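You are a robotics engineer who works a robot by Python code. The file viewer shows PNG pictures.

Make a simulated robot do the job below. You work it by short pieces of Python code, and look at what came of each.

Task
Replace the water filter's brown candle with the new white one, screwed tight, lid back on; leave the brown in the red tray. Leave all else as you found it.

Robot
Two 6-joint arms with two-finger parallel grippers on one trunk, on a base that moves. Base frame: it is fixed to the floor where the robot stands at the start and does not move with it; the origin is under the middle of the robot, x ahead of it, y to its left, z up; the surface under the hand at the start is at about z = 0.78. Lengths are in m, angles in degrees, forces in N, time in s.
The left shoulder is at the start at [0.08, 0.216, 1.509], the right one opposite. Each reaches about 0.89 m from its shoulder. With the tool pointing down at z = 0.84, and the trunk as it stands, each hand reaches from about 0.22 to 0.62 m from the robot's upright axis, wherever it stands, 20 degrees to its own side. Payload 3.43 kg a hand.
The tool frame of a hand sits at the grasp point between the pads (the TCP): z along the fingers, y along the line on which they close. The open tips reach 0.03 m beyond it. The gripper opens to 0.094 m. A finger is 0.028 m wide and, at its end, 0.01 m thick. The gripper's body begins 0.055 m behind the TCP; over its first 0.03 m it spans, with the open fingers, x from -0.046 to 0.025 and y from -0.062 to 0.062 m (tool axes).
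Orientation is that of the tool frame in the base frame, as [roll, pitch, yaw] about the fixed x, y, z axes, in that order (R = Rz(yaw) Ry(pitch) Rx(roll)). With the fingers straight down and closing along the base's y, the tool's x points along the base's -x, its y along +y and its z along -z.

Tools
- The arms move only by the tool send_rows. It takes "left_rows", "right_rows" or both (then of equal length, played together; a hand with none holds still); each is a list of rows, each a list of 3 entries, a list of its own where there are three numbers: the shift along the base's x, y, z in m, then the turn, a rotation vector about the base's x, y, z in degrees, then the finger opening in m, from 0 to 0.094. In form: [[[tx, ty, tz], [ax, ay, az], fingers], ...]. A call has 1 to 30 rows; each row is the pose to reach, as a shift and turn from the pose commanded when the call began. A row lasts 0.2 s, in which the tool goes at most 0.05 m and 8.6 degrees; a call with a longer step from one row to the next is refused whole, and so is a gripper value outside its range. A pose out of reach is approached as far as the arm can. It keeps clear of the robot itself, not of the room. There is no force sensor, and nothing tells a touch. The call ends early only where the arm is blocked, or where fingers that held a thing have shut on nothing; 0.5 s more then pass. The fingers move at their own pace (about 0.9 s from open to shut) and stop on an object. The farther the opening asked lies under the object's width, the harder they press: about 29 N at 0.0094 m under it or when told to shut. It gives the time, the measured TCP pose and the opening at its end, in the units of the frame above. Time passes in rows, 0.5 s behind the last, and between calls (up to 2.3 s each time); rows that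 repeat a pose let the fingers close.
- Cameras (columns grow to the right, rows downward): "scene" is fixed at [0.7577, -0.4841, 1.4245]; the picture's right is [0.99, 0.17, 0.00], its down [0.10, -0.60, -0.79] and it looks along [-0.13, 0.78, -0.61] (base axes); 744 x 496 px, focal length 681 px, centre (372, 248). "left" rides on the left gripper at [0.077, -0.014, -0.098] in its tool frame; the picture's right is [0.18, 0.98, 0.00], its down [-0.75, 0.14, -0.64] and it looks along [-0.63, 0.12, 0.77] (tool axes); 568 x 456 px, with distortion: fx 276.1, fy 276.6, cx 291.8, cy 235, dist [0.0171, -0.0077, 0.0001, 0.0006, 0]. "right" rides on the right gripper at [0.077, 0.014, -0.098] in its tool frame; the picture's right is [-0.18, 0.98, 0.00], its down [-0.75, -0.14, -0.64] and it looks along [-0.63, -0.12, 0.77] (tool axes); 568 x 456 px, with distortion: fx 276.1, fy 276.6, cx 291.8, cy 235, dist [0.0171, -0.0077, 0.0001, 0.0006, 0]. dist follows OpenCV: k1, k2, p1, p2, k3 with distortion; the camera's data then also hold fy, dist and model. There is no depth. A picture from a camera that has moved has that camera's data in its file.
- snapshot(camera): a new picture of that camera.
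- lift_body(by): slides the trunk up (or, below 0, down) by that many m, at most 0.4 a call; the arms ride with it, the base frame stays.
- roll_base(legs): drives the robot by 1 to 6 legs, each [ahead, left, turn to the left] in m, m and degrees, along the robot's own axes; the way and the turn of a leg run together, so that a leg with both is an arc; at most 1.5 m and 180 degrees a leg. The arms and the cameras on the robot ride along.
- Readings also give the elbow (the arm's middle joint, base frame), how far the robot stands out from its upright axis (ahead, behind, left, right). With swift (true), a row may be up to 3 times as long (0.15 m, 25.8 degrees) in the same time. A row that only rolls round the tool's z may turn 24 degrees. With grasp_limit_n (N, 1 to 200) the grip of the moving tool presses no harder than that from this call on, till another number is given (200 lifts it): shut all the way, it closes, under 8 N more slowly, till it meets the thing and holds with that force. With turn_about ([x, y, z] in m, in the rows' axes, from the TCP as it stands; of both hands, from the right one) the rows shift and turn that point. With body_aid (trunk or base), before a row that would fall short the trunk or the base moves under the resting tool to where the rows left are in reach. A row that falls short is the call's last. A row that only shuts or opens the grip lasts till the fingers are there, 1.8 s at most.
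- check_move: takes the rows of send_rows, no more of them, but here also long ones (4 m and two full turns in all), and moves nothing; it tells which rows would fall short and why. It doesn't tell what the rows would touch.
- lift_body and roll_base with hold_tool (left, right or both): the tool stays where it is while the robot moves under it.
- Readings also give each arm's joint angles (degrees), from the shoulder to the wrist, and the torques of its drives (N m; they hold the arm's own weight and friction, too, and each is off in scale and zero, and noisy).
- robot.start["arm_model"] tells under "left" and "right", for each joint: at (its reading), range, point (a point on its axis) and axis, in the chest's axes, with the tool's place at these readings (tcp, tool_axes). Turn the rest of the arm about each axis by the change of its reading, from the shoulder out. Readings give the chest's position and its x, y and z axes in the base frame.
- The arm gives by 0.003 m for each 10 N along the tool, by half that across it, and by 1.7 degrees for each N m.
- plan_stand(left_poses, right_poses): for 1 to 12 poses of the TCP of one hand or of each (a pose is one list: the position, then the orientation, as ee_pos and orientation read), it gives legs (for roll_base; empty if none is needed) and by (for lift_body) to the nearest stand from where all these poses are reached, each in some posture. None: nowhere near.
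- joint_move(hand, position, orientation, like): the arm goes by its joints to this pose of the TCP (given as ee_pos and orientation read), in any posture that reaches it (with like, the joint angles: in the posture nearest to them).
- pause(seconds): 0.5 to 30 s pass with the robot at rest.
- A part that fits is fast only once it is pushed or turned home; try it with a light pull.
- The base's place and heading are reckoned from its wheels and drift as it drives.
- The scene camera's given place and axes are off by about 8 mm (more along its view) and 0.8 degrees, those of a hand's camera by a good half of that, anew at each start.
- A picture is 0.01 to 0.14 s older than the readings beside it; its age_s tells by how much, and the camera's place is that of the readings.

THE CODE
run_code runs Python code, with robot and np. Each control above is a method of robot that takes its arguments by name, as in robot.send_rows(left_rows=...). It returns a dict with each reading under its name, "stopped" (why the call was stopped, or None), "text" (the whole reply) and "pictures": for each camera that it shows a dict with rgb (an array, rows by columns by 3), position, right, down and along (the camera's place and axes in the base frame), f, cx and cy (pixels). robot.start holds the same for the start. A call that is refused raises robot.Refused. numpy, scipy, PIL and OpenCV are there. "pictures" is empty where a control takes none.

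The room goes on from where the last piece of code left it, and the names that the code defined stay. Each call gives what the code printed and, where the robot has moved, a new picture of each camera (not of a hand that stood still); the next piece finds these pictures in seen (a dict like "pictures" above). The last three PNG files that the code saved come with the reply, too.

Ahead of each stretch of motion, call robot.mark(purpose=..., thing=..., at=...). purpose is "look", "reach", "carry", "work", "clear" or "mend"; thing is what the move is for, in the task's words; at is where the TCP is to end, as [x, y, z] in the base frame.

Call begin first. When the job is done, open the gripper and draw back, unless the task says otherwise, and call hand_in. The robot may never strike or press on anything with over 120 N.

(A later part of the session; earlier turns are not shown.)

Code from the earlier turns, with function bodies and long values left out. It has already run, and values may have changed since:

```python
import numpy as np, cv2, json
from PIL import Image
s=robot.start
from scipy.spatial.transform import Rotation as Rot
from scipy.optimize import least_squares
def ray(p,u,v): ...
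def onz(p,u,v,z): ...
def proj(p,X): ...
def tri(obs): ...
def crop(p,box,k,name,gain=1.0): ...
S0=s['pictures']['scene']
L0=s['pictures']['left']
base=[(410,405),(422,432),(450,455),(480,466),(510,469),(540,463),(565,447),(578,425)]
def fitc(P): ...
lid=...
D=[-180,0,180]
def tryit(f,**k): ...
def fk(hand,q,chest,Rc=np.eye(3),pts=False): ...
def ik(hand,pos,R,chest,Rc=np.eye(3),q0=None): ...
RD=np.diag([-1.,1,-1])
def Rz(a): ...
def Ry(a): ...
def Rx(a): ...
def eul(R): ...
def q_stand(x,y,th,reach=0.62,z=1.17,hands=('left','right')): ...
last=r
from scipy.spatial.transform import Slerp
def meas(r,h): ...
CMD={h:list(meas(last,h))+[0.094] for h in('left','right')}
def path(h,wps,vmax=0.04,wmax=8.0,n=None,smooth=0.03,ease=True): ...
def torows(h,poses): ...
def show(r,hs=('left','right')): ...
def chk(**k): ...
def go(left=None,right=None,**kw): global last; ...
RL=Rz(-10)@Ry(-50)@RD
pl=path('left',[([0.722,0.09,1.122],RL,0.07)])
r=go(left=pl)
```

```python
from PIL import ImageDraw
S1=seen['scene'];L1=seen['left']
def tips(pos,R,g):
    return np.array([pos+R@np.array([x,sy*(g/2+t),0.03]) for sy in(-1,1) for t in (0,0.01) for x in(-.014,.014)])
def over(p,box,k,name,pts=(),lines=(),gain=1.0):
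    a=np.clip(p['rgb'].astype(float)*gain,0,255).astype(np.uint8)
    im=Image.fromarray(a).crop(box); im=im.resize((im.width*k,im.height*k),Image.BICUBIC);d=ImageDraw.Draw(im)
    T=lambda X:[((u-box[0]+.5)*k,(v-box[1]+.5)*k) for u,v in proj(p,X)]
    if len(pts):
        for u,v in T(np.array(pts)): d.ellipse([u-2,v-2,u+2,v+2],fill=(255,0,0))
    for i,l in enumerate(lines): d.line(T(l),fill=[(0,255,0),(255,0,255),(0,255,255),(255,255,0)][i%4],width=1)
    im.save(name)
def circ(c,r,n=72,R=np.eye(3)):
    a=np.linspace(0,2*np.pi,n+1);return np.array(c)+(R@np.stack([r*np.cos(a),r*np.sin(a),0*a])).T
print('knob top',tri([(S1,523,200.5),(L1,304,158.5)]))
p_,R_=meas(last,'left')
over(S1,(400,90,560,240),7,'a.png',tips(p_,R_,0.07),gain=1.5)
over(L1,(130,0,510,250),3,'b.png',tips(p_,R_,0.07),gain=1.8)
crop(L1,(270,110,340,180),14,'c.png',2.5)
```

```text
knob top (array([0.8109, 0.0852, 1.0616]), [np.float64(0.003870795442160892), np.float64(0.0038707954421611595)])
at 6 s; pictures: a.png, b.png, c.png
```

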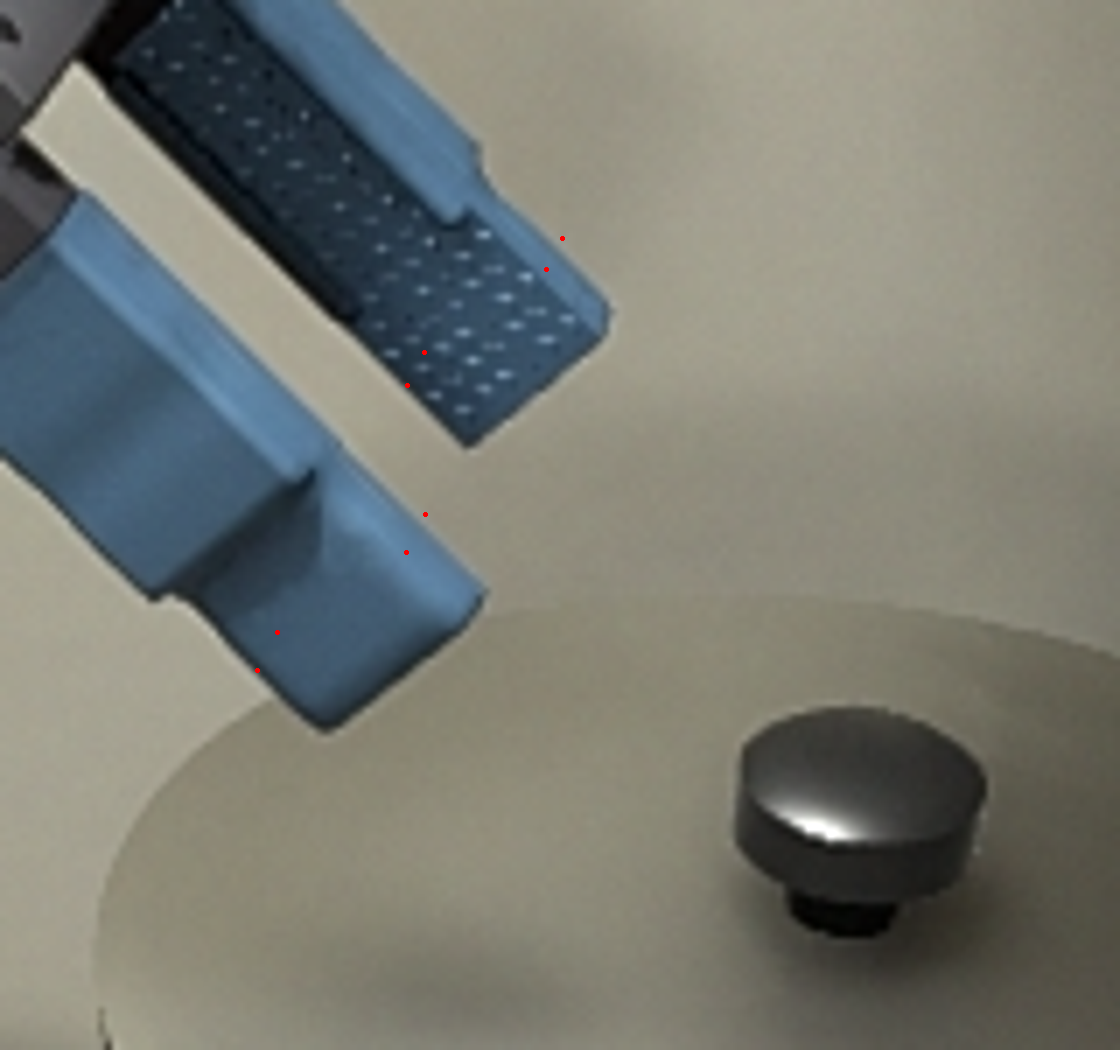

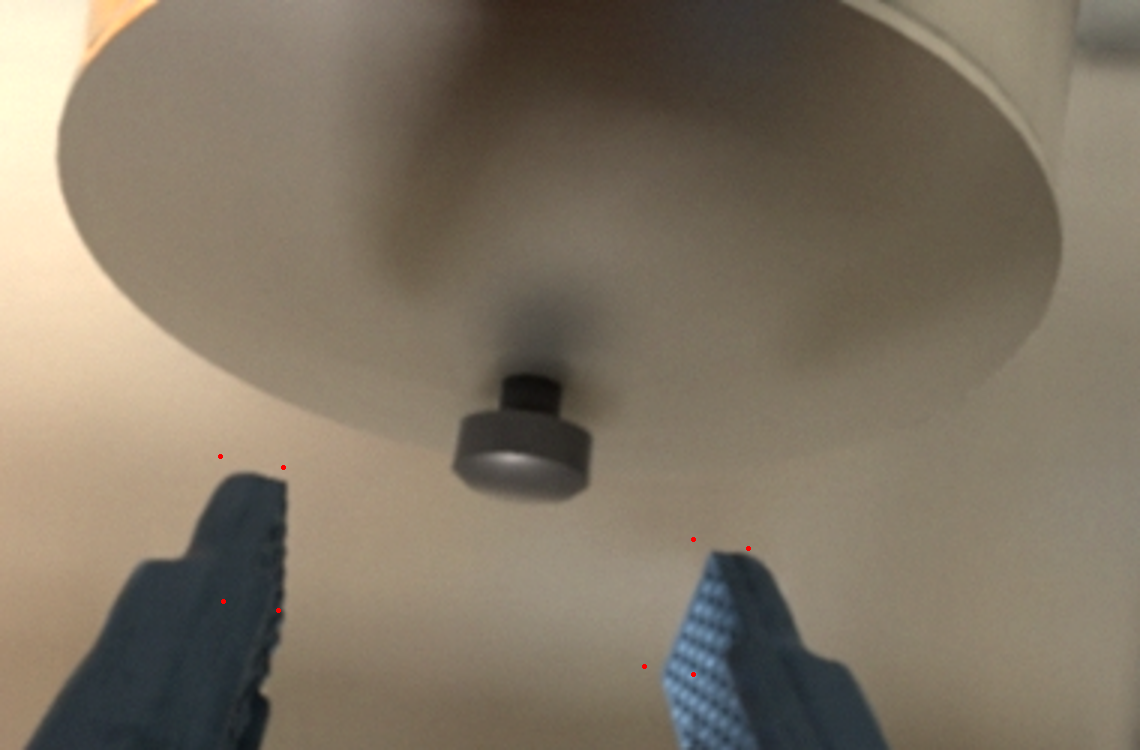

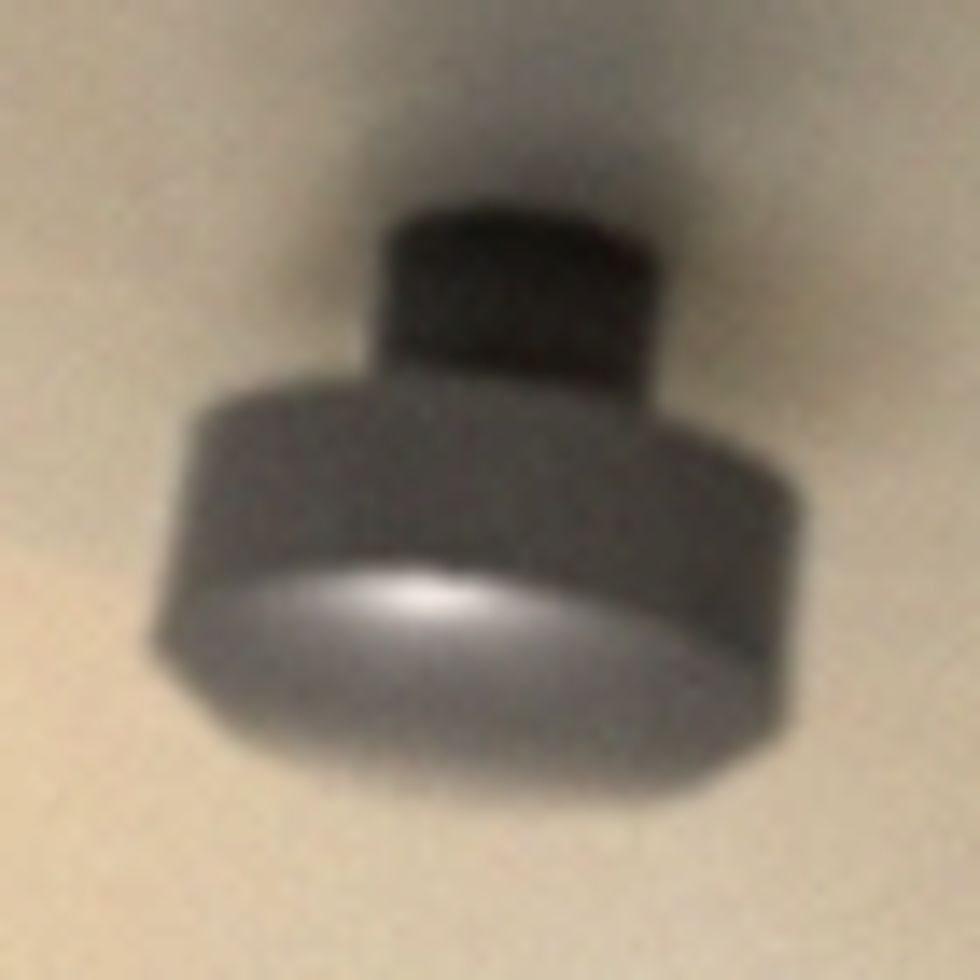

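```python
def grid(p,box,k,gain=1.0,step=10):
    a=np.clip(p['rgb'].astype(float)*gain,0,255).astype(np.uint8)
    im=Image.fromarray(a).crop(box); im=im.resize((im.width*k,im.height*k),Image.BICUBIC);d=ImageDraw.Draw(im)
    for u in range(-(-box[0]//step)*step,box[2],step):
        x=(u-box[0]+.5)*k;d.text((x-8,0),str(u),fill=(255,255,0))
        for v in range(-(-box[1]//step)*step,box[3],step):
            y=(v-box[1]+.5)*k;d.line([x-2,y,x+2,y],fill=(255,0,0));d.line([x,y-2,x,y+2],fill=(255,0,0))
    for v in range(-(-box[1]//step)*step,box[3],step): d.text((0,(v-box[1]+.5)*k-5),str(v),fill=(255,255,0))
    return im
def hcat(ims,name):
    W=sum(i.width for i in ims);H=max(i.height for i in ims);o=Image.new('RGB',(W,H));x=0
    for i in ims:o.paste(i,(x,0));x+=i.width
    o.save(name)
R1=robot.snapshot(camera='right')['pictures']['right'];r1=last
hcat([grid(L0,(165,145,225,225),10,2),grid(L0,(355,170,415,250),10,2)],'a.png')
hcat([grid(R1,(155,180,215,260),10,2),grid(R1,(355,145,415,225),10,2)],'b.png')
hcat([grid(S1,(90,430,160,490),8,2),grid(S1,(140,340,210,400),8,2)],'c.png')
```

```text
at 6 s; pictures: a.png, b.png, c.png
```

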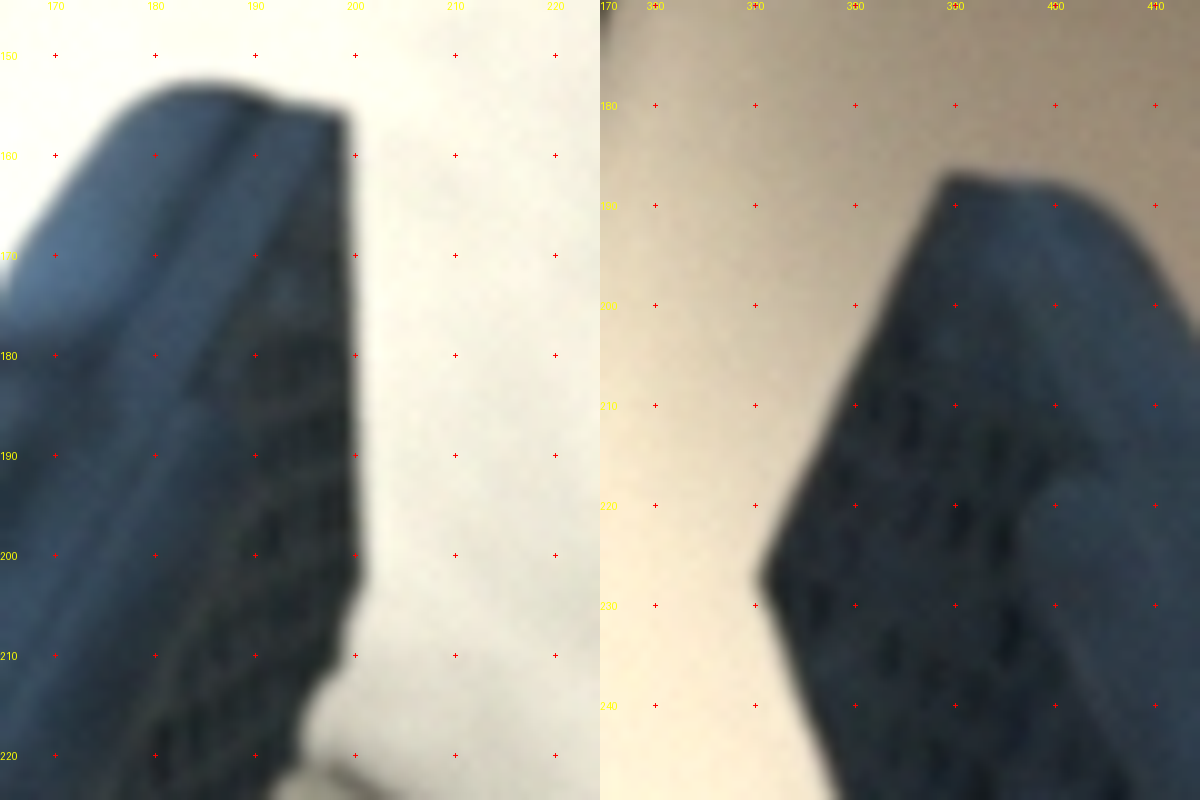

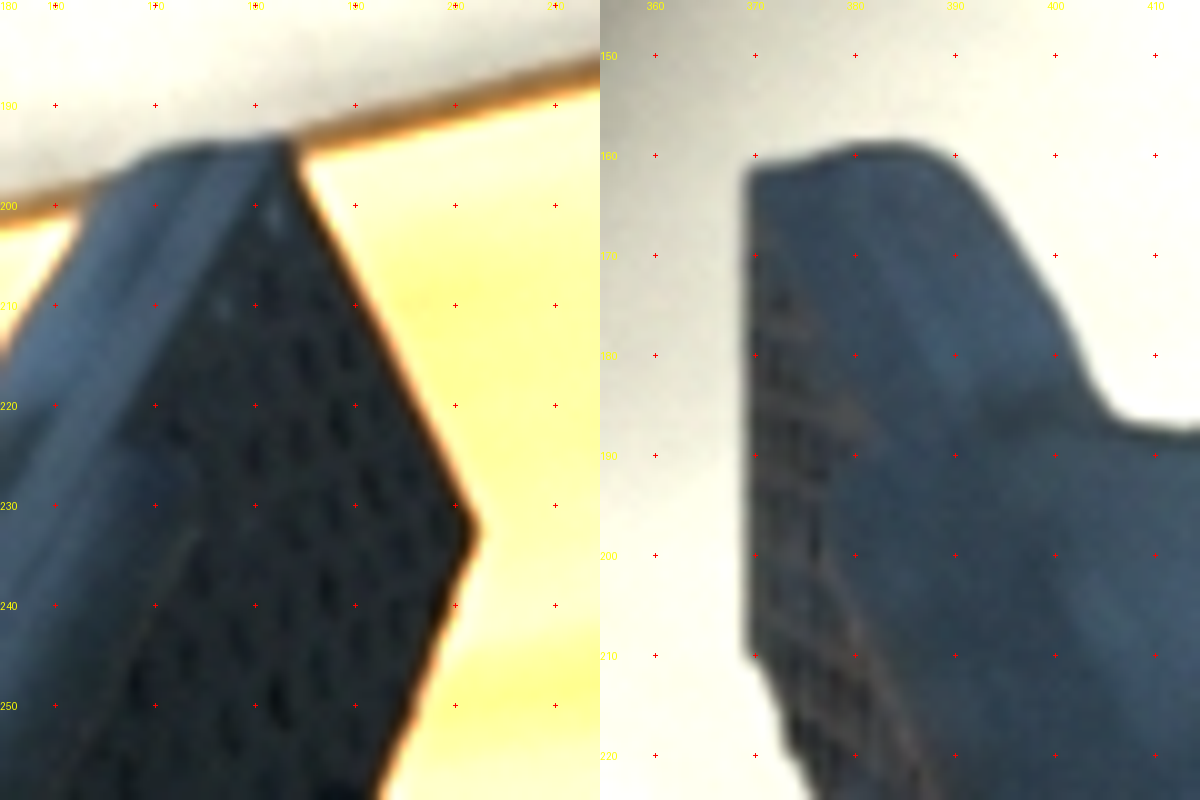

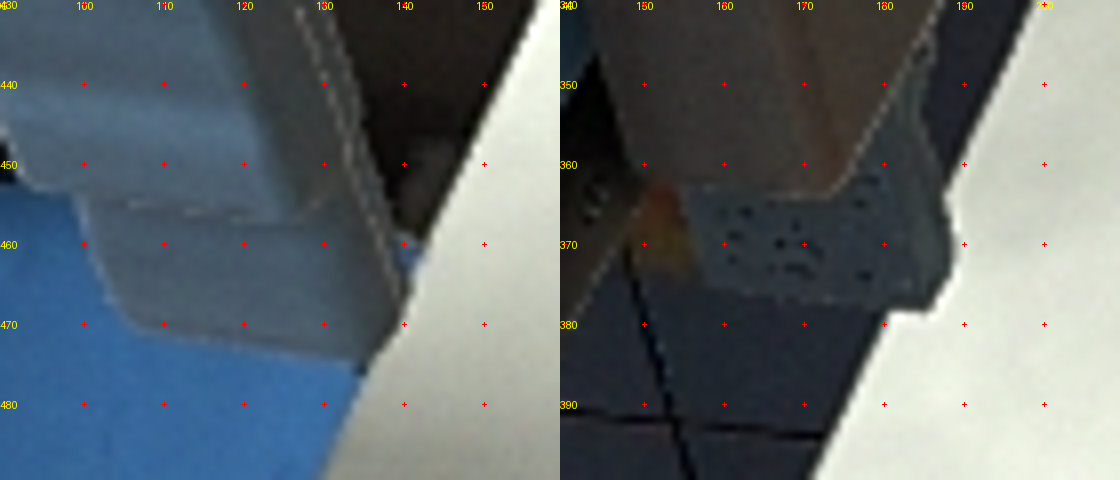

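```python
def corr(p,x):
    A=np.stack([p['right'],p['down'],p['along']],1)
    q=dict(p);q['position']=np.array(p['position'])+A@np.array(x[:3]);B=A@Rot.from_rotvec(x[3:6]).as_matrix()
    q['right'],q['down'],q['along']=B.T;return q
def edge_refine(p,pts,cen,half=4):
    g=p['rgb'].astype(np.float32);out=[]
    from scipy.ndimage import map_coordinates,gaussian_filter
    g=np.stack([gaussian_filter(g[...,i],0.8) for i in range(3)],-1)
    for (u,v),n in zip(pts,cen):
        t=np.arange(-half,half+.01,.1)
        val=np.stack([map_coordinates(g[...,i],[v+t*n[1],u+t*n[0]],order=3,mode='nearest') for i in range(3)],1)
        d=np.linalg.norm(np.gradient(val,axis=0),axis=1)*10;k=np.argmax(d)
        out.append((u+t[k]*n[0],v+t[k]*n[1],d[k],0<k<len(t)-1))
    return np.array(out)
def ell_pts(p,pts,n=60,half=3,thr=3):
    (cx,cy),(a,b),an=cv2.fitEllipse(np.array(pts,np.float32));t=np.linspace(0,2*np.pi,n,endpoint=False);R=Rz(an)[:2,:2]
    P=(R@np.stack([a/2*np.cos(t),b/2*np.sin(t)])).T+[cx,cy];N=(R@np.stack([np.cos(t)/a,np.sin(t)/b])).T;N/=np.linalg.norm(N,axis=1)[:,None]
    ok=(P[:,1]>4)&(P[:,0]>4);e=edge_refine(p,P[ok],N[ok],half);return e[(e[:,2]>thr)&(e[:,3]>0),:2]
def cdist(p,c,r,uv,R=np.eye(3)):
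    Q=proj(p,circ(c,r,180,R));A=Q[:-1];B=Q[1:]-A;uv=np.array(uv,float)
    W=uv[:,None]-A[None];t=np.clip((W*B).sum(2)/(B*B).sum(1),0,1);Dv=W-t[...,None]*B;k=np.argmin((Dv**2).sum(2),1);i=np.arange(len(uv))
    return (B[k,0]*W[i,k,1]-B[k,1]*W[i,k,0])/np.linalg.norm(B[k],axis=1)
lidL=[(130+x/3-.5,y/3-.5) for x,y in[(155,5),(85,65),(58,150),(80,235),(150,317),(260,388),(400,441),(980,385),(1040,320),(1061,240),(1035,160),(950,65),(860,10)]]
eL=ell_pts(L1,lidL);eL=eL[eL[:,1]>45]
eS=ell_pts(S0,lid);eS=eS[eS[:,1]<0.12*(eS[:,0]-414)+232]
kS=[(470+x/10-.5,160+y/10-.5) for x,y in[(358,395),(400,338),(520,310),(640,340),(708,420),(660,485),(530,507),(410,470)]]
kL=[(270+x/14-.5,110+y/14-.5) for x,y in[(155,640),(240,735),(450,797),(660,805),(785,720),(660,622),(450,565),(280,575)]]
pL1,RL1=meas(r1,'left');pR1,RR1=meas(r1,'right');pL0,RL0=meas(s,'left')
def fingres(x,w,tz):
    cs,cl,cr=x[:6],x[6:12],x[12:18];o=[]
    F=lambda p,R,g,sx,sy:p+R@np.array([sx*w,sy*g/2,tz])
    for cam,p,R,g,obs in[(corr(S1,cs),pL1,RL1,.0701,[(-1,1,485.6,137.6),(1,1,466.4,153.4),(-1,-1,468.9,174.1)]),
        (corr(S1,cs),pR1,RR1,.094,[(-1,1,186,378.3),(-1,-1,141,466.5)]),
        (corr(L1,cl),pL1,RL1,.0701,[(1,-1,225.2,160.3),(1,1,366.8,183.2),(-1,1,350.6,225.2)]),
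        (corr(L0,cl),pL0,RL0,.0938,[(1,-1,199.8,155.2),(-1,-1,201.3,203),(1,1,389,186.5),(-1,1,370.2,227.2)]),
        (corr(R1,cr),pR1,RR1,.094,[(1,-1,183.8,192.8),(-1,-1,202.5,232.5),(1,1,368.8,161),(-1,1,368.7,209.5)])]:
        for sx,sy,u,v in obs:o+=list((proj(cam,F(p,R,g,sx,sy))[0]-[u,v])/0.8)
    o+=list(cs[:3]/[.006,.006,.01])+list(cs[3:]/np.radians(.7))
    for c in(cl,cr):o+=list(c[:3]/[.003,.003,.005])+list(c[3:]/np.radians(.4))
    return o+[(w-.0135)/.001,(tz-.03)/.001]
def res(x):
    w,tz,fx,fy,lz,lr,kz,kr,cz,br=x[18:28];o=fingres(x,w,tz);cS=corr(S1,x[:6]);cL=corr(L1,x[6:12])
    o+=list(cdist(cS,[fx,fy,lz],lr,eS)/1.0)+list(cdist(cL,[fx,fy,lz],lr,eL)/1.5)
    o+=list(cdist(cS,[fx,fy,kz],kr,kS)/.6)+list(cdist(cL,[fx,fy,kz],kr,kL)/.6)
    o+=list(cdist(cS,[fx,fy,cz],br,base)/1.0)+[(cz-.78)/.01]
    return np.array(o)
x0=np.r_[np.zeros(18),.0135,.03,.81,.08,1.03,.103,1.062,.017,.78,.1]
f=least_squares(res,x0,x_scale=0.001);X=f.x
print(X[:6],X[6:12],X[12:18],X[18:],sep='\n');print(np.sqrt(np.diag(np.linalg.inv(f.jac.T@f.jac)))[18:]);print(np.round(f.fun,1))
cS=corr(S1,X[:6]);cL=corr(L1,X[6:12]);fx,fy=X[20:22]
for nm,(u,v),rr in[('stem base',(270+520/14-.5,110+200/14-.5),.0075),('knob under',(270+480/14-.5,110+368/14-.5),X[25])]:
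    o,d=ray(cL,u,v);t=(np.hypot(fx-o[0],fy-o[1])-rr)/np.hypot(*d[:2]);print(nm,o+t*d)
over(cL,(130,0,510,250),3,'b.png',tips(pL1,RL1,0.07),[circ([fx,fy,X[22]],X[23]),circ([fx,fy,X[24]],X[25])],gain=1.8)
```

```text
[-0.0068 -0.0085 -0.0001  0.003  -0.0037  0.0046]
[-0.0016 -0.0004  0.0034  0.0054 -0.0053  0.0047]
[ 0.008  -0.0034  0.002   0.005   0.0069 -0.0036]
[0.0134 0.0291 0.7993 0.0843 1.0345 0.104  1.0687 0.0169 0.7839 0.1026]
[0.0001 0.0009 0.0009 0.0004 0.0008 0.0003 0.0007 0.0002 0.0022 0.0009]
[-0.   0.5 -0.   0.3 -0.  -0.4 -1.1  1.7  0.2 -1.5  1.4 -2.7  0.1 -1.7
 -0.5 -1.9 -0.2  1.7  0.1  1.3 -0.4  1.8 -0.5  2.1 -0.7 -0.   0.8  0.2
  0.1  1.2  0.3 -1.7 -1.1 -1.4 -0.   0.2 -0.3  0.4 -0.5 -0.1  0.7  0.8
 -0.8  0.7  2.7 -1.1  0.4  0.7  1.  -0.5 -0.1 -0.9 -0.2  0.3  0.5  0.5
  0.4  0.5  0.1  0.4  0.1  0.3 -0.1 -0.1 -0.3 -0.3 -0.3 -0.2 -0.1 -0.3
 -0.4 -0.1 -0.2 -0.2 -0.1 -0.   0.1  0.2  0.3  0.4  0.2 -1.5 -0.4 -0.4
 -0.1 -0.1  0.1  0.3  0.2  0.3  0.3  0.2  0.2  0.  -0.7 -0.5 -0.1  0.
  0.1 -0.1  0.2 -0.1 -0.1 -0.9 -0.5 -0.7  0.4  0.2 -0.6 -0.4  0.5  0.4
 -1.7  0.8  1.9  2.1 -0.6  1.   2.4  0.8 -0.6  0.6  0.2 -0.3 -0.1 -0.1
  0.1  0.3  0.4]
stem base [0.7918 0.0843 1.0462]
knob under [0.7824 0.0841 1.0583]
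at 6 s; pictures: b.png
```

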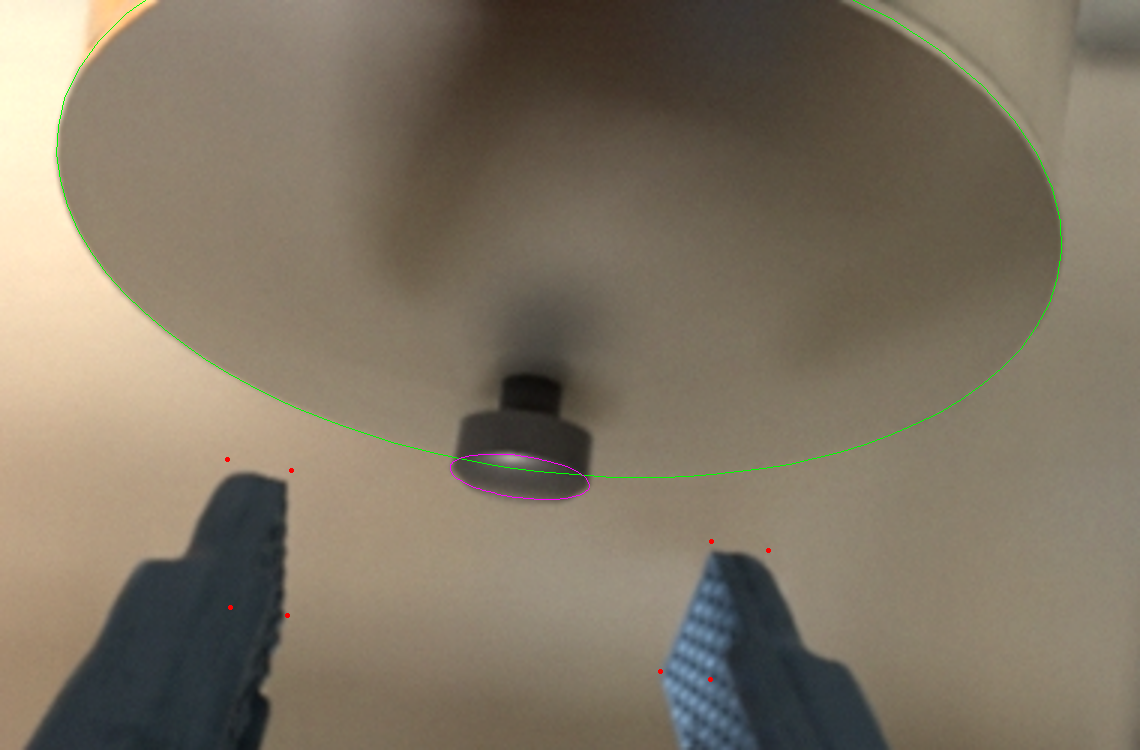

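```python
CS,CL,CR=X[:6].copy(),X[6:12].copy(),X[12:18].copy()
LIDG=np.array([0.7885,0.0865,1.079])
robot.mark(purpose="reach",thing="lid",at=list(LIDG))
r=go(left=path('left',[(LIDG,RL,0.056)],n=5))
S2=r['pictures']['scene'];L2=r['pictures']['left'];r2=r
p_,R_=meas(r,'left')
over(corr(S2,CS),(440,130,600,260),7,'a.png',tips(p_,R_,0.056),[circ([fx,fy,X[24]],X[25])],gain=1.5)
over(corr(L2,CL),(190,110,410,280),5,'b.png',tips(p_,R_,0.056),[circ([fx,fy,X[22]],X[23]),circ([fx,fy,X[24]],X[25])],gain=1.8)
```

```text
t 8.2 stopped None chest [0.0789, -0.0205, 1.5094]
left [0.7879, 0.0884, 1.0794] [179.6, 50.2, 169.6] 0.0548 
   q [-34.0, 39.9, 0.0, 48.9, 0.5, -38.7, -1.1] tq [-0.38, 21.18, -0.28, 7.77, 0.11, 0.83, 0.01] 
   cmd [0.7885 0.0865 1.079 ] [180.  50. 170.]
Traceback (most recent call last):
  File "code12", line 6, in <module>
    S2=r['pictures']['scene'];L2=r['pictures']['left'];r2=r
       ~~~~~~~~~~~~~^^^^^^^^^
KeyError: 'scene'
at 8 s; pictures: scene, left
```

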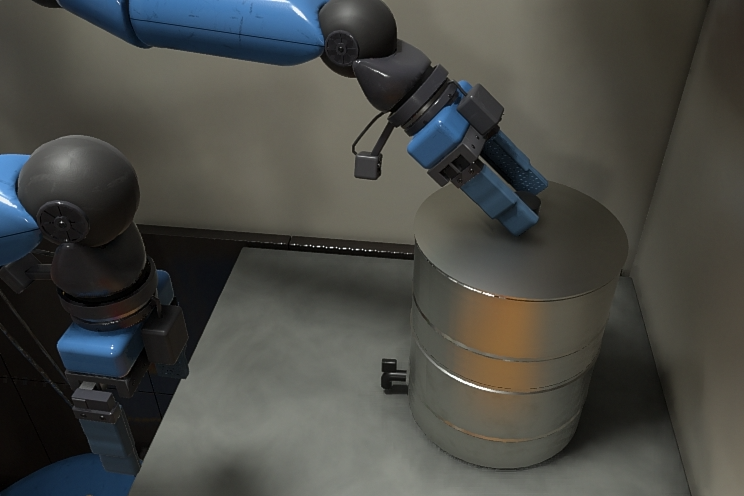

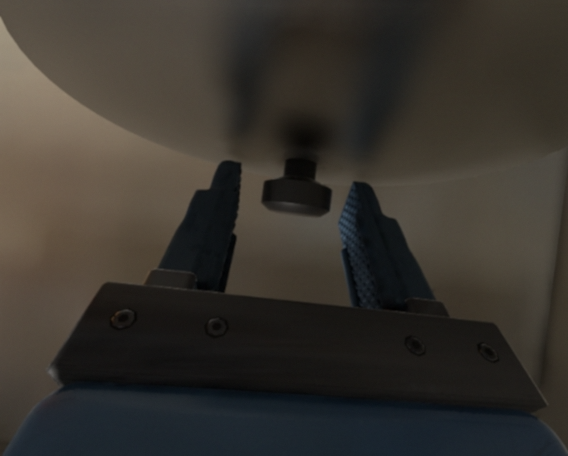

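```python
S2=seen['scene'];L2=seen['left'];r2=last
sn=robot.snapshot(camera='left');print(sn['text'],list(sn.keys()))
p_,R_=meas(r2,'left')
print(L2['position'],p_+R_@[0.077,-0.014,-0.098], L1['position'],pL1+RL1@[0.077,-0.014,-0.098])
over(corr(S2,CS),(440,130,600,260),7,'a.png',tips(p_,R_,0.0548),[circ([fx,fy,X[24]],X[25])],gain=1.5)
over(corr(L2,CL),(190,110,410,280),5,'b.png',tips(p_,R_,0.0548),[circ([fx,fy,X[22]],X[23]),circ([fx,fy,X[24]],X[25])],gain=1.8)
```

```text
taken ['stopped', 'text', 'taken', 'pictures']
[0.6627 0.0948 1.0825] [0.6628 0.0964 1.0829] [0.5972 0.0985 1.1278] [0.5967 0.0973 1.1269]
at 8 s; pictures: a.png, b.png
```

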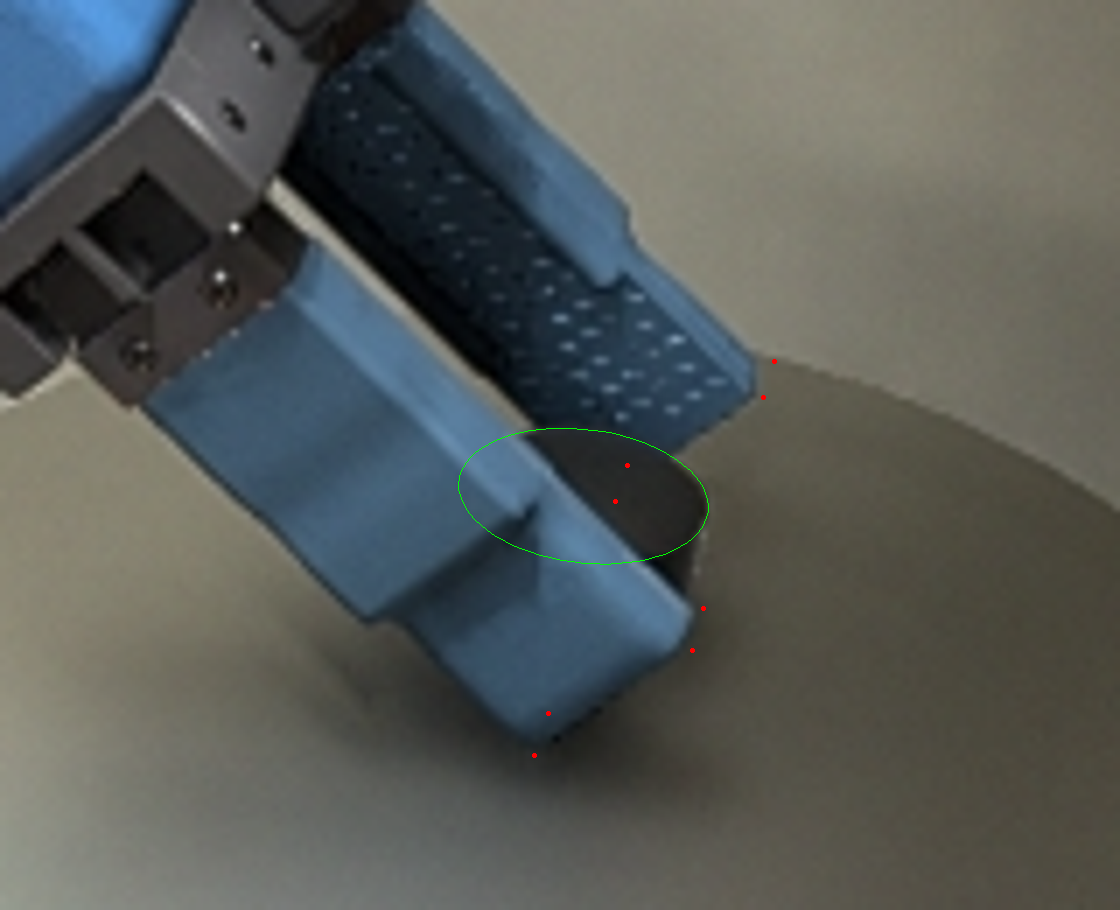

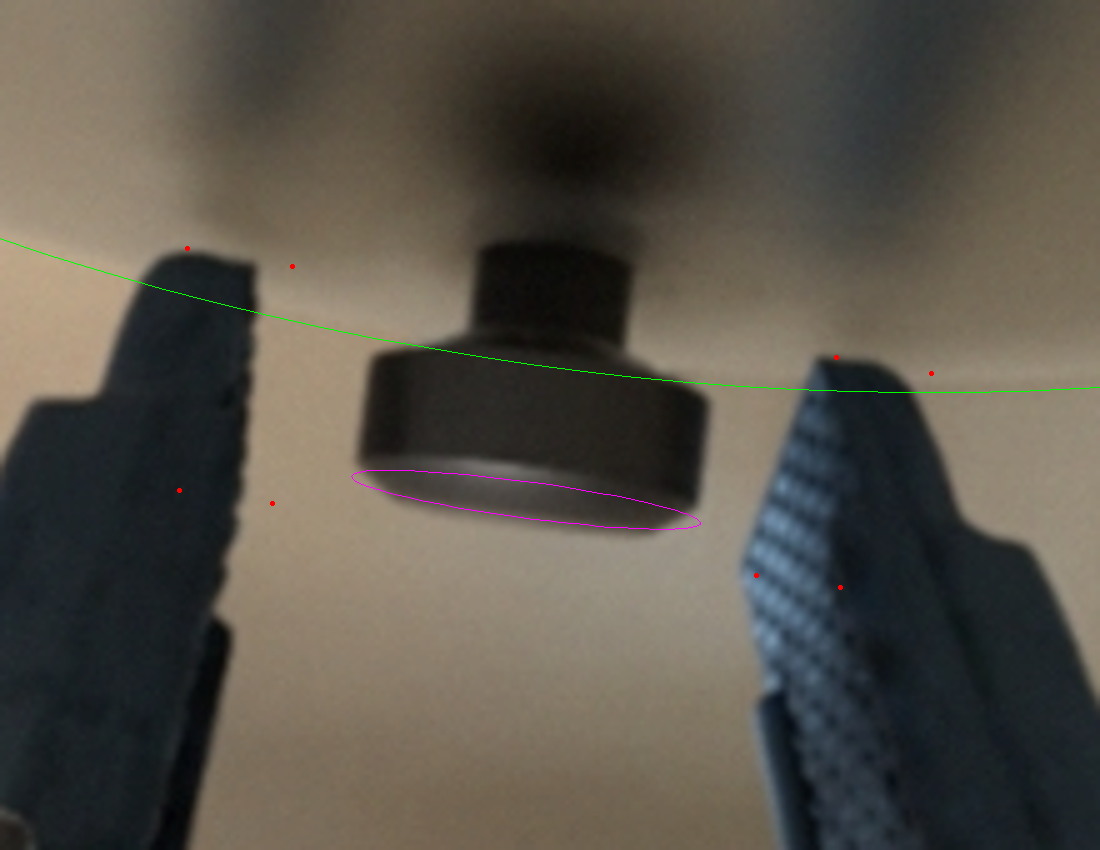

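```python
def mount(h):
    sg=-1 if h=='left' else 1;a=np.radians(10.62)*sg;e=np.array([np.cos(a),np.sin(a),0]);z=np.array([0,0,1.]);t=np.radians(40)
    al=-np.sin(t)*e+np.cos(t)*z;dn=-np.cos(t)*e-np.sin(t)*z;rt=np.cross(dn,al)
    return 0.078*e-0.0977*z,np.stack([rt,dn,al],1)
def tcp(h,p):
    m,A=mount(h);W=np.stack([p['right'],p['down'],p['along']],1);R=Rot.from_matrix(W@A.T).as_matrix()
    return np.array(p['position'])-R@m,R
def snap(c): return robot.snapshot(camera=c)['pictures'][c]
print(mount('left'),tcp('left',L2)[0],eul(tcp('left',L2)[1]))
def hold(h,g,n=1): return [(CMD[h][0],CMD[h][1],g)]*n
r=go(left=hold('left',0.0))
L3=snap('left');S3=snap('scene');print(tcp('left',L3)[0],eul(tcp('left',L3)[1]))
if 0.025<r['left_opening']<0.04:
    robot.mark(purpose="carry",thing="lid",at=[0.7885,0.0865,1.124])
    r=go(left=path('left',[(LIDG+[0,0,0.045],None,None)],n=5))
```

```text
(array([ 0.0767, -0.0144, -0.0977]), array([[ 0.1843, -0.7529, -0.6318],
       [ 0.9829,  0.1412,  0.1185],
       [ 0.    , -0.6428,  0.766 ]])) [0.7874 0.0872 1.0787] [np.float64(179.69402785322913), np.float64(50.12561441901586), np.float64(169.688852971473)]
t 9.1 stopped None chest [0.0788, -0.0205, 1.5094]
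left [0.7893, 0.0874, 1.081] [179.5, 50.2, 169.6] 0.0329 
   q [-34.0, 40.1, 0.0, 48.8, 0.6, -38.7, -1.2] tq [-0.42, 19.55, -0.3, 6.59, 0.12, 0.63, 0.07] 
   cmd [0.7885 0.0865 1.079 ] [180.  50. 170.]
[0.7883 0.0881 1.08  ] [np.float64(179.56899507862104), np.float64(50.15491822265556), np.float64(169.5806751863806)]
t 10.5 stopped None chest [0.0814, -0.0203, 1.5073]
left [0.7888, 0.0894, 1.1245] [179.7, 50.0, 169.5] 0.0329 
   q [-34.0, 39.2, 0.0, 58.3, 0.5, -47.4, -1.0] tq [-0.34, 22.49, -0.33, 8.69, 0.05, 1.44, 0.05] 
   cmd [0.7885 0.0865 1.124 ] [180.  50. 170.]
at 11 s; pictures: scene, left
```

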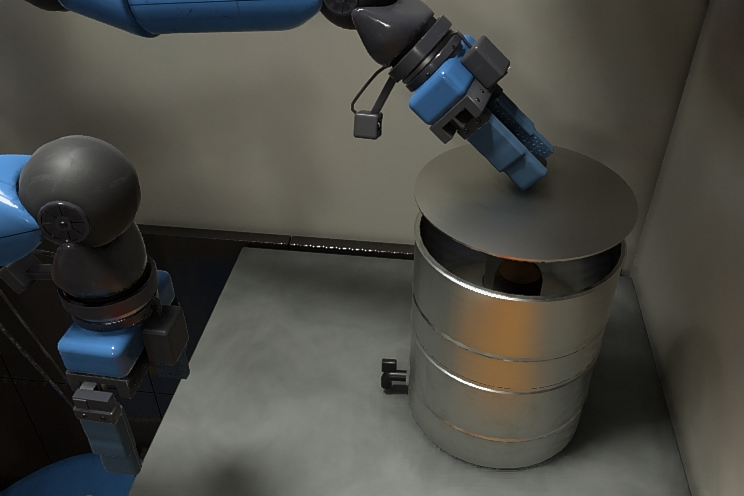

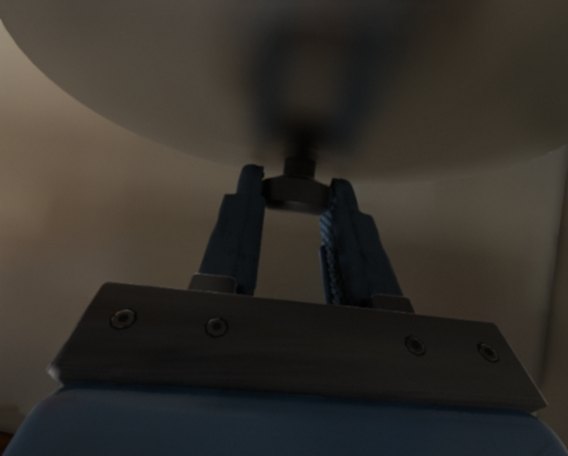

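```python
def pad(p,n): return p+[p[-1]]*(n-len(p))
def tilt(az,t): return Rz(az)@Ry(-t)@Rz(-az)
LIDP=np.array([0.55,0.18,1.115])
pr=path('right',[([0.66,-0.09,1.075],tilt(15,12)@Rz(-62)@RD,0.094),([0.75,-0.01,1.115],tilt(20,5)@Rz(-105)@RD,0.085),([0.799,0.084,1.10],Rz(-139)@RD,0.08)],wmax=8.0,smooth=0.06)
pl=pad(path('left',[(LIDP,None,None)],n=10),len(pr))
print(len(pr));chk(left=pl,right=pr)
Rc=np.array(last['chest axes']).T;ch=np.array(last['chest position']);q=last['right_joint angles']
for p,R,g in pr:
    q,e=ik('right',p,R,ch,Rc,q);T=tips(p,R,g);print(p,np.round(q),round(e,2),'tips z',T[:,2].min().round(3),'d',np.hypot(T[:,0]-fx,T[:,1]-fy).min().round(3))
```

```text
19
every row is in reach
[ 0.5002 -0.1312  0.9844] [  14.  -15.    0.  119.    0. -104.   15.] 0.0 tips z 0.954 d 0.323
[ 0.5185 -0.1265  0.9948] [  14.  -12.    0.  119.    1. -105.   22.] 0.0 tips z 0.963 d 0.3
[ 0.5401 -0.1209  1.007 ] [  14.   -9.    0.  118.    2. -106.   29.] 0.0 tips z 0.974 d 0.274
[ 0.5617 -0.1153  1.0193] [  14.   -6.    0.  117.    2. -106.   38.] 0.0 tips z 0.984 d 0.25
[ 0.5833 -0.1098  1.0315] [  14.   -3.    0.  116.    2. -107.   46.] 0.0 tips z 0.995 d 0.229
[ 0.6049 -0.1042  1.0437] [  13.    0.    0.  115.    2. -107.   54.] 0.0 tips z 1.006 d 0.21
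[ 0.6264 -0.0987  1.056 ] [  13.    3.    0.  114.    2. -107.   62.] 0.0 tips z 1.016 d 0.19
[ 0.647  -0.0914  1.0673] [  12.    6.    0.  112.    1. -107.   70.] 0.0 tips z 1.026 d 0.17
[ 0.6662 -0.0814  1.0771] [  11.   10.    0.  109.    0. -108.   79.] 0.0 tips z 1.036 d 0.153
[ 0.6838 -0.0687  1.0856] [  10.   14.    0.  105.   -0. -109.   88.] 0.0 tips z 1.046 d 0.137
[ 0.7004 -0.0541  1.0929] [   9.   18.    0.  101.   -1. -110.   97.] 0.0 tips z 1.055 d 0.123
[ 0.7169 -0.0394  1.1003] [   8.   22.    0.   96.   -1. -111.  106.] 0.0 tips z 1.063 d 0.111
[ 0.733  -0.0243  1.1069] [   7.   26.    0.   91.   -0. -111.  115.] 0.0 tips z 1.071 d 0.101
[ 0.7478 -0.0071  1.1105] [   5.   30.    0.   85.    0. -110.  124.] 0.0 tips z 1.076 d 0.088
[0.761  0.0123 1.1108] [   4.   34.    0.   79.   -0. -109.  134.] 0.0 tips z 1.078 d 0.075
[0.7728 0.0337 1.108 ] [   2.   38.    0.   72.   -1. -107.  143.] 0.0 tips z 1.076 d 0.056
[0.7842 0.0555 1.1045] [   1.   42.    0.   63.   -0. -104.  153.] 0.0 tips z 1.073 d 0.038
[0.7939 0.0742 1.1016] [  -0.   46.    0.   55.   -0. -100.  161.] 0.0 tips z 1.071 d 0.037
[0.799 0.084 1.1  ] [ -1.  49.   0.  50.  -0. -98. 165.] 0.0 tips z 1.07 d 0.042
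at 11 s; pictures: scene
```

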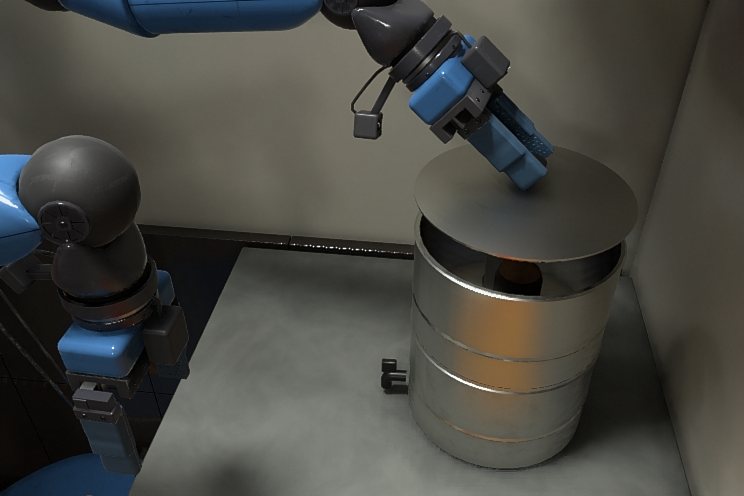

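```python
robot.mark(purpose="reach",thing="brown candle",at=[0.799,0.084,1.10])
r=go(left=pl,right=pr);print(r['text'])
```

```text
t 14.9 stopped None chest [0.081, -0.0203, 1.5073]
left [0.5504, 0.1809, 1.1154] [179.6, 50.1, 169.6] 0.0329 
   q [-24.7, -1.3, 0.0, 116.4, 8.2, -65.7, -10.1] tq [-0.49, 10.75, -0.39, 8.49, 0.25, 1.33, 0.06] 
   cmd [0.55  0.18  1.115] [180.  50. 170.]
right [0.7973, 0.0851, 1.0997] [179.8, 0.1, 41.2] 0.0808 
   q [-1.2, 49.1, 0.0, 48.7, -0.2, -97.8, 164.7] tq [-0.36, 27.78, 0.0, 7.22, 0.12, 0.02, 0.0] 
   cmd [0.799 0.084 1.1  ] [180.   0.  41.]
time_s: 14.9
left_ee_pos: [0.5504, 0.1809, 1.1154]
left_orientation: [179.6, 50.1, 169.6]
left_opening: 0.0329
left_joint angles: [-24.7, -1.3, 0.0, 116.4, 8.2, -65.7, -10.1]
left_joint torques: [-0.49, 10.75, -0.39, 8.49, 0.25, 1.33, 0.06]
left_elbow: [0.0915, 0.2072, 1.1485]
right_ee_pos: [0.7973, 0.0851, 1.0997]
right_orientation: [179.8, 0.1, 41.2]
right_opening: 0.0808
right_joint angles: [-1.2, 49.1, 0.0, 48.7, -0.2, -97.8, 164.7]
right_joint torques: [-0.36, 27.78, 0.0, 7.22, 0.12, 0.02, 0.0]
right_elbow: [0.5087, -0.0562, 1.3003]
left joints allow a turn about the tool's z of: [160.0, -180.0]
right joints allow a turn about the tool's z of: [0.0, -330.0]
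trunk travel left (down, up): [-0.84, 0.0]
robot x, y, heading: [0.076, -0.0176, 24.7]
stands out: [0.801, 0.399, 0.35, 0.353]
chest position: [0.081, -0.0203, 1.5073]
chest axes: [[0.9089, 0.4169, -0.0003], [-0.4169, 0.9089, 0.0001], [0.0003, 0.0001, 1.0]]
at 15 s; pictures: scene, right, left
```

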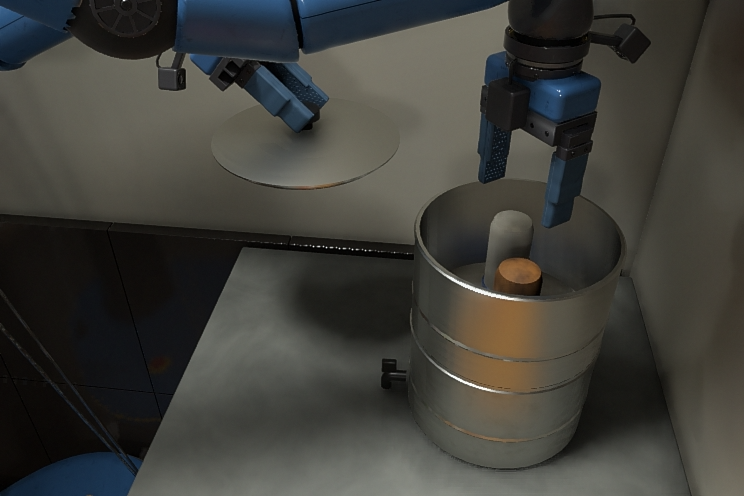

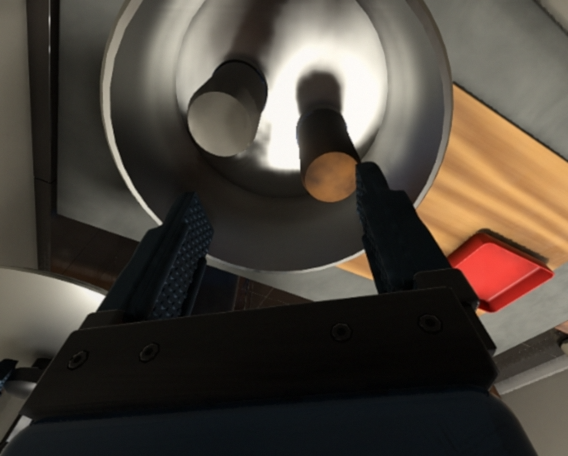

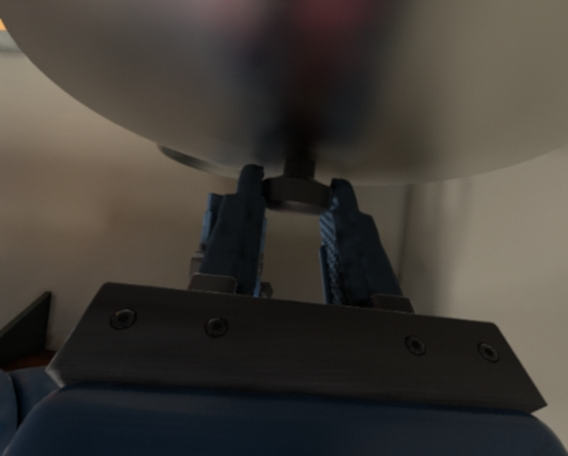

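```python
S4=seen['scene'];R4=seen['right'];r4=last
print(tcp('right',R4)[0],eul(tcp('right',R4)[1]))
def gam(p,g=0.6):
    q=dict(p);q['rgb']=(255*(p['rgb']/255.)**g).astype(np.uint8);return q
def avg(c,n=6):
    ps=[snap(c) for i in range(n)];q=dict(ps[-1]);q['rgb']=np.mean([p['rgb'] for p in ps],0);return q
R4a=avg('right');S4a=avg('scene');print(np.abs(R4a['rgb']-R4['rgb']).mean())
grid(gam(R4a),(170,40,380,220),6).save('a.png')
grid(gam(S4a),(470,195,570,305),10).save('b.png')
grid(gam(R4a,.8),(80,0,568,330),3,step=20).save('c.png')
```

```text
[0.8004 0.0838 1.1007] [np.float64(179.8717597046928), np.float64(0.20303167852027484), np.float64(41.09330332158148)]
1.9597043763555997
at 15 s; pictures: a.png, b.png, c.png
```

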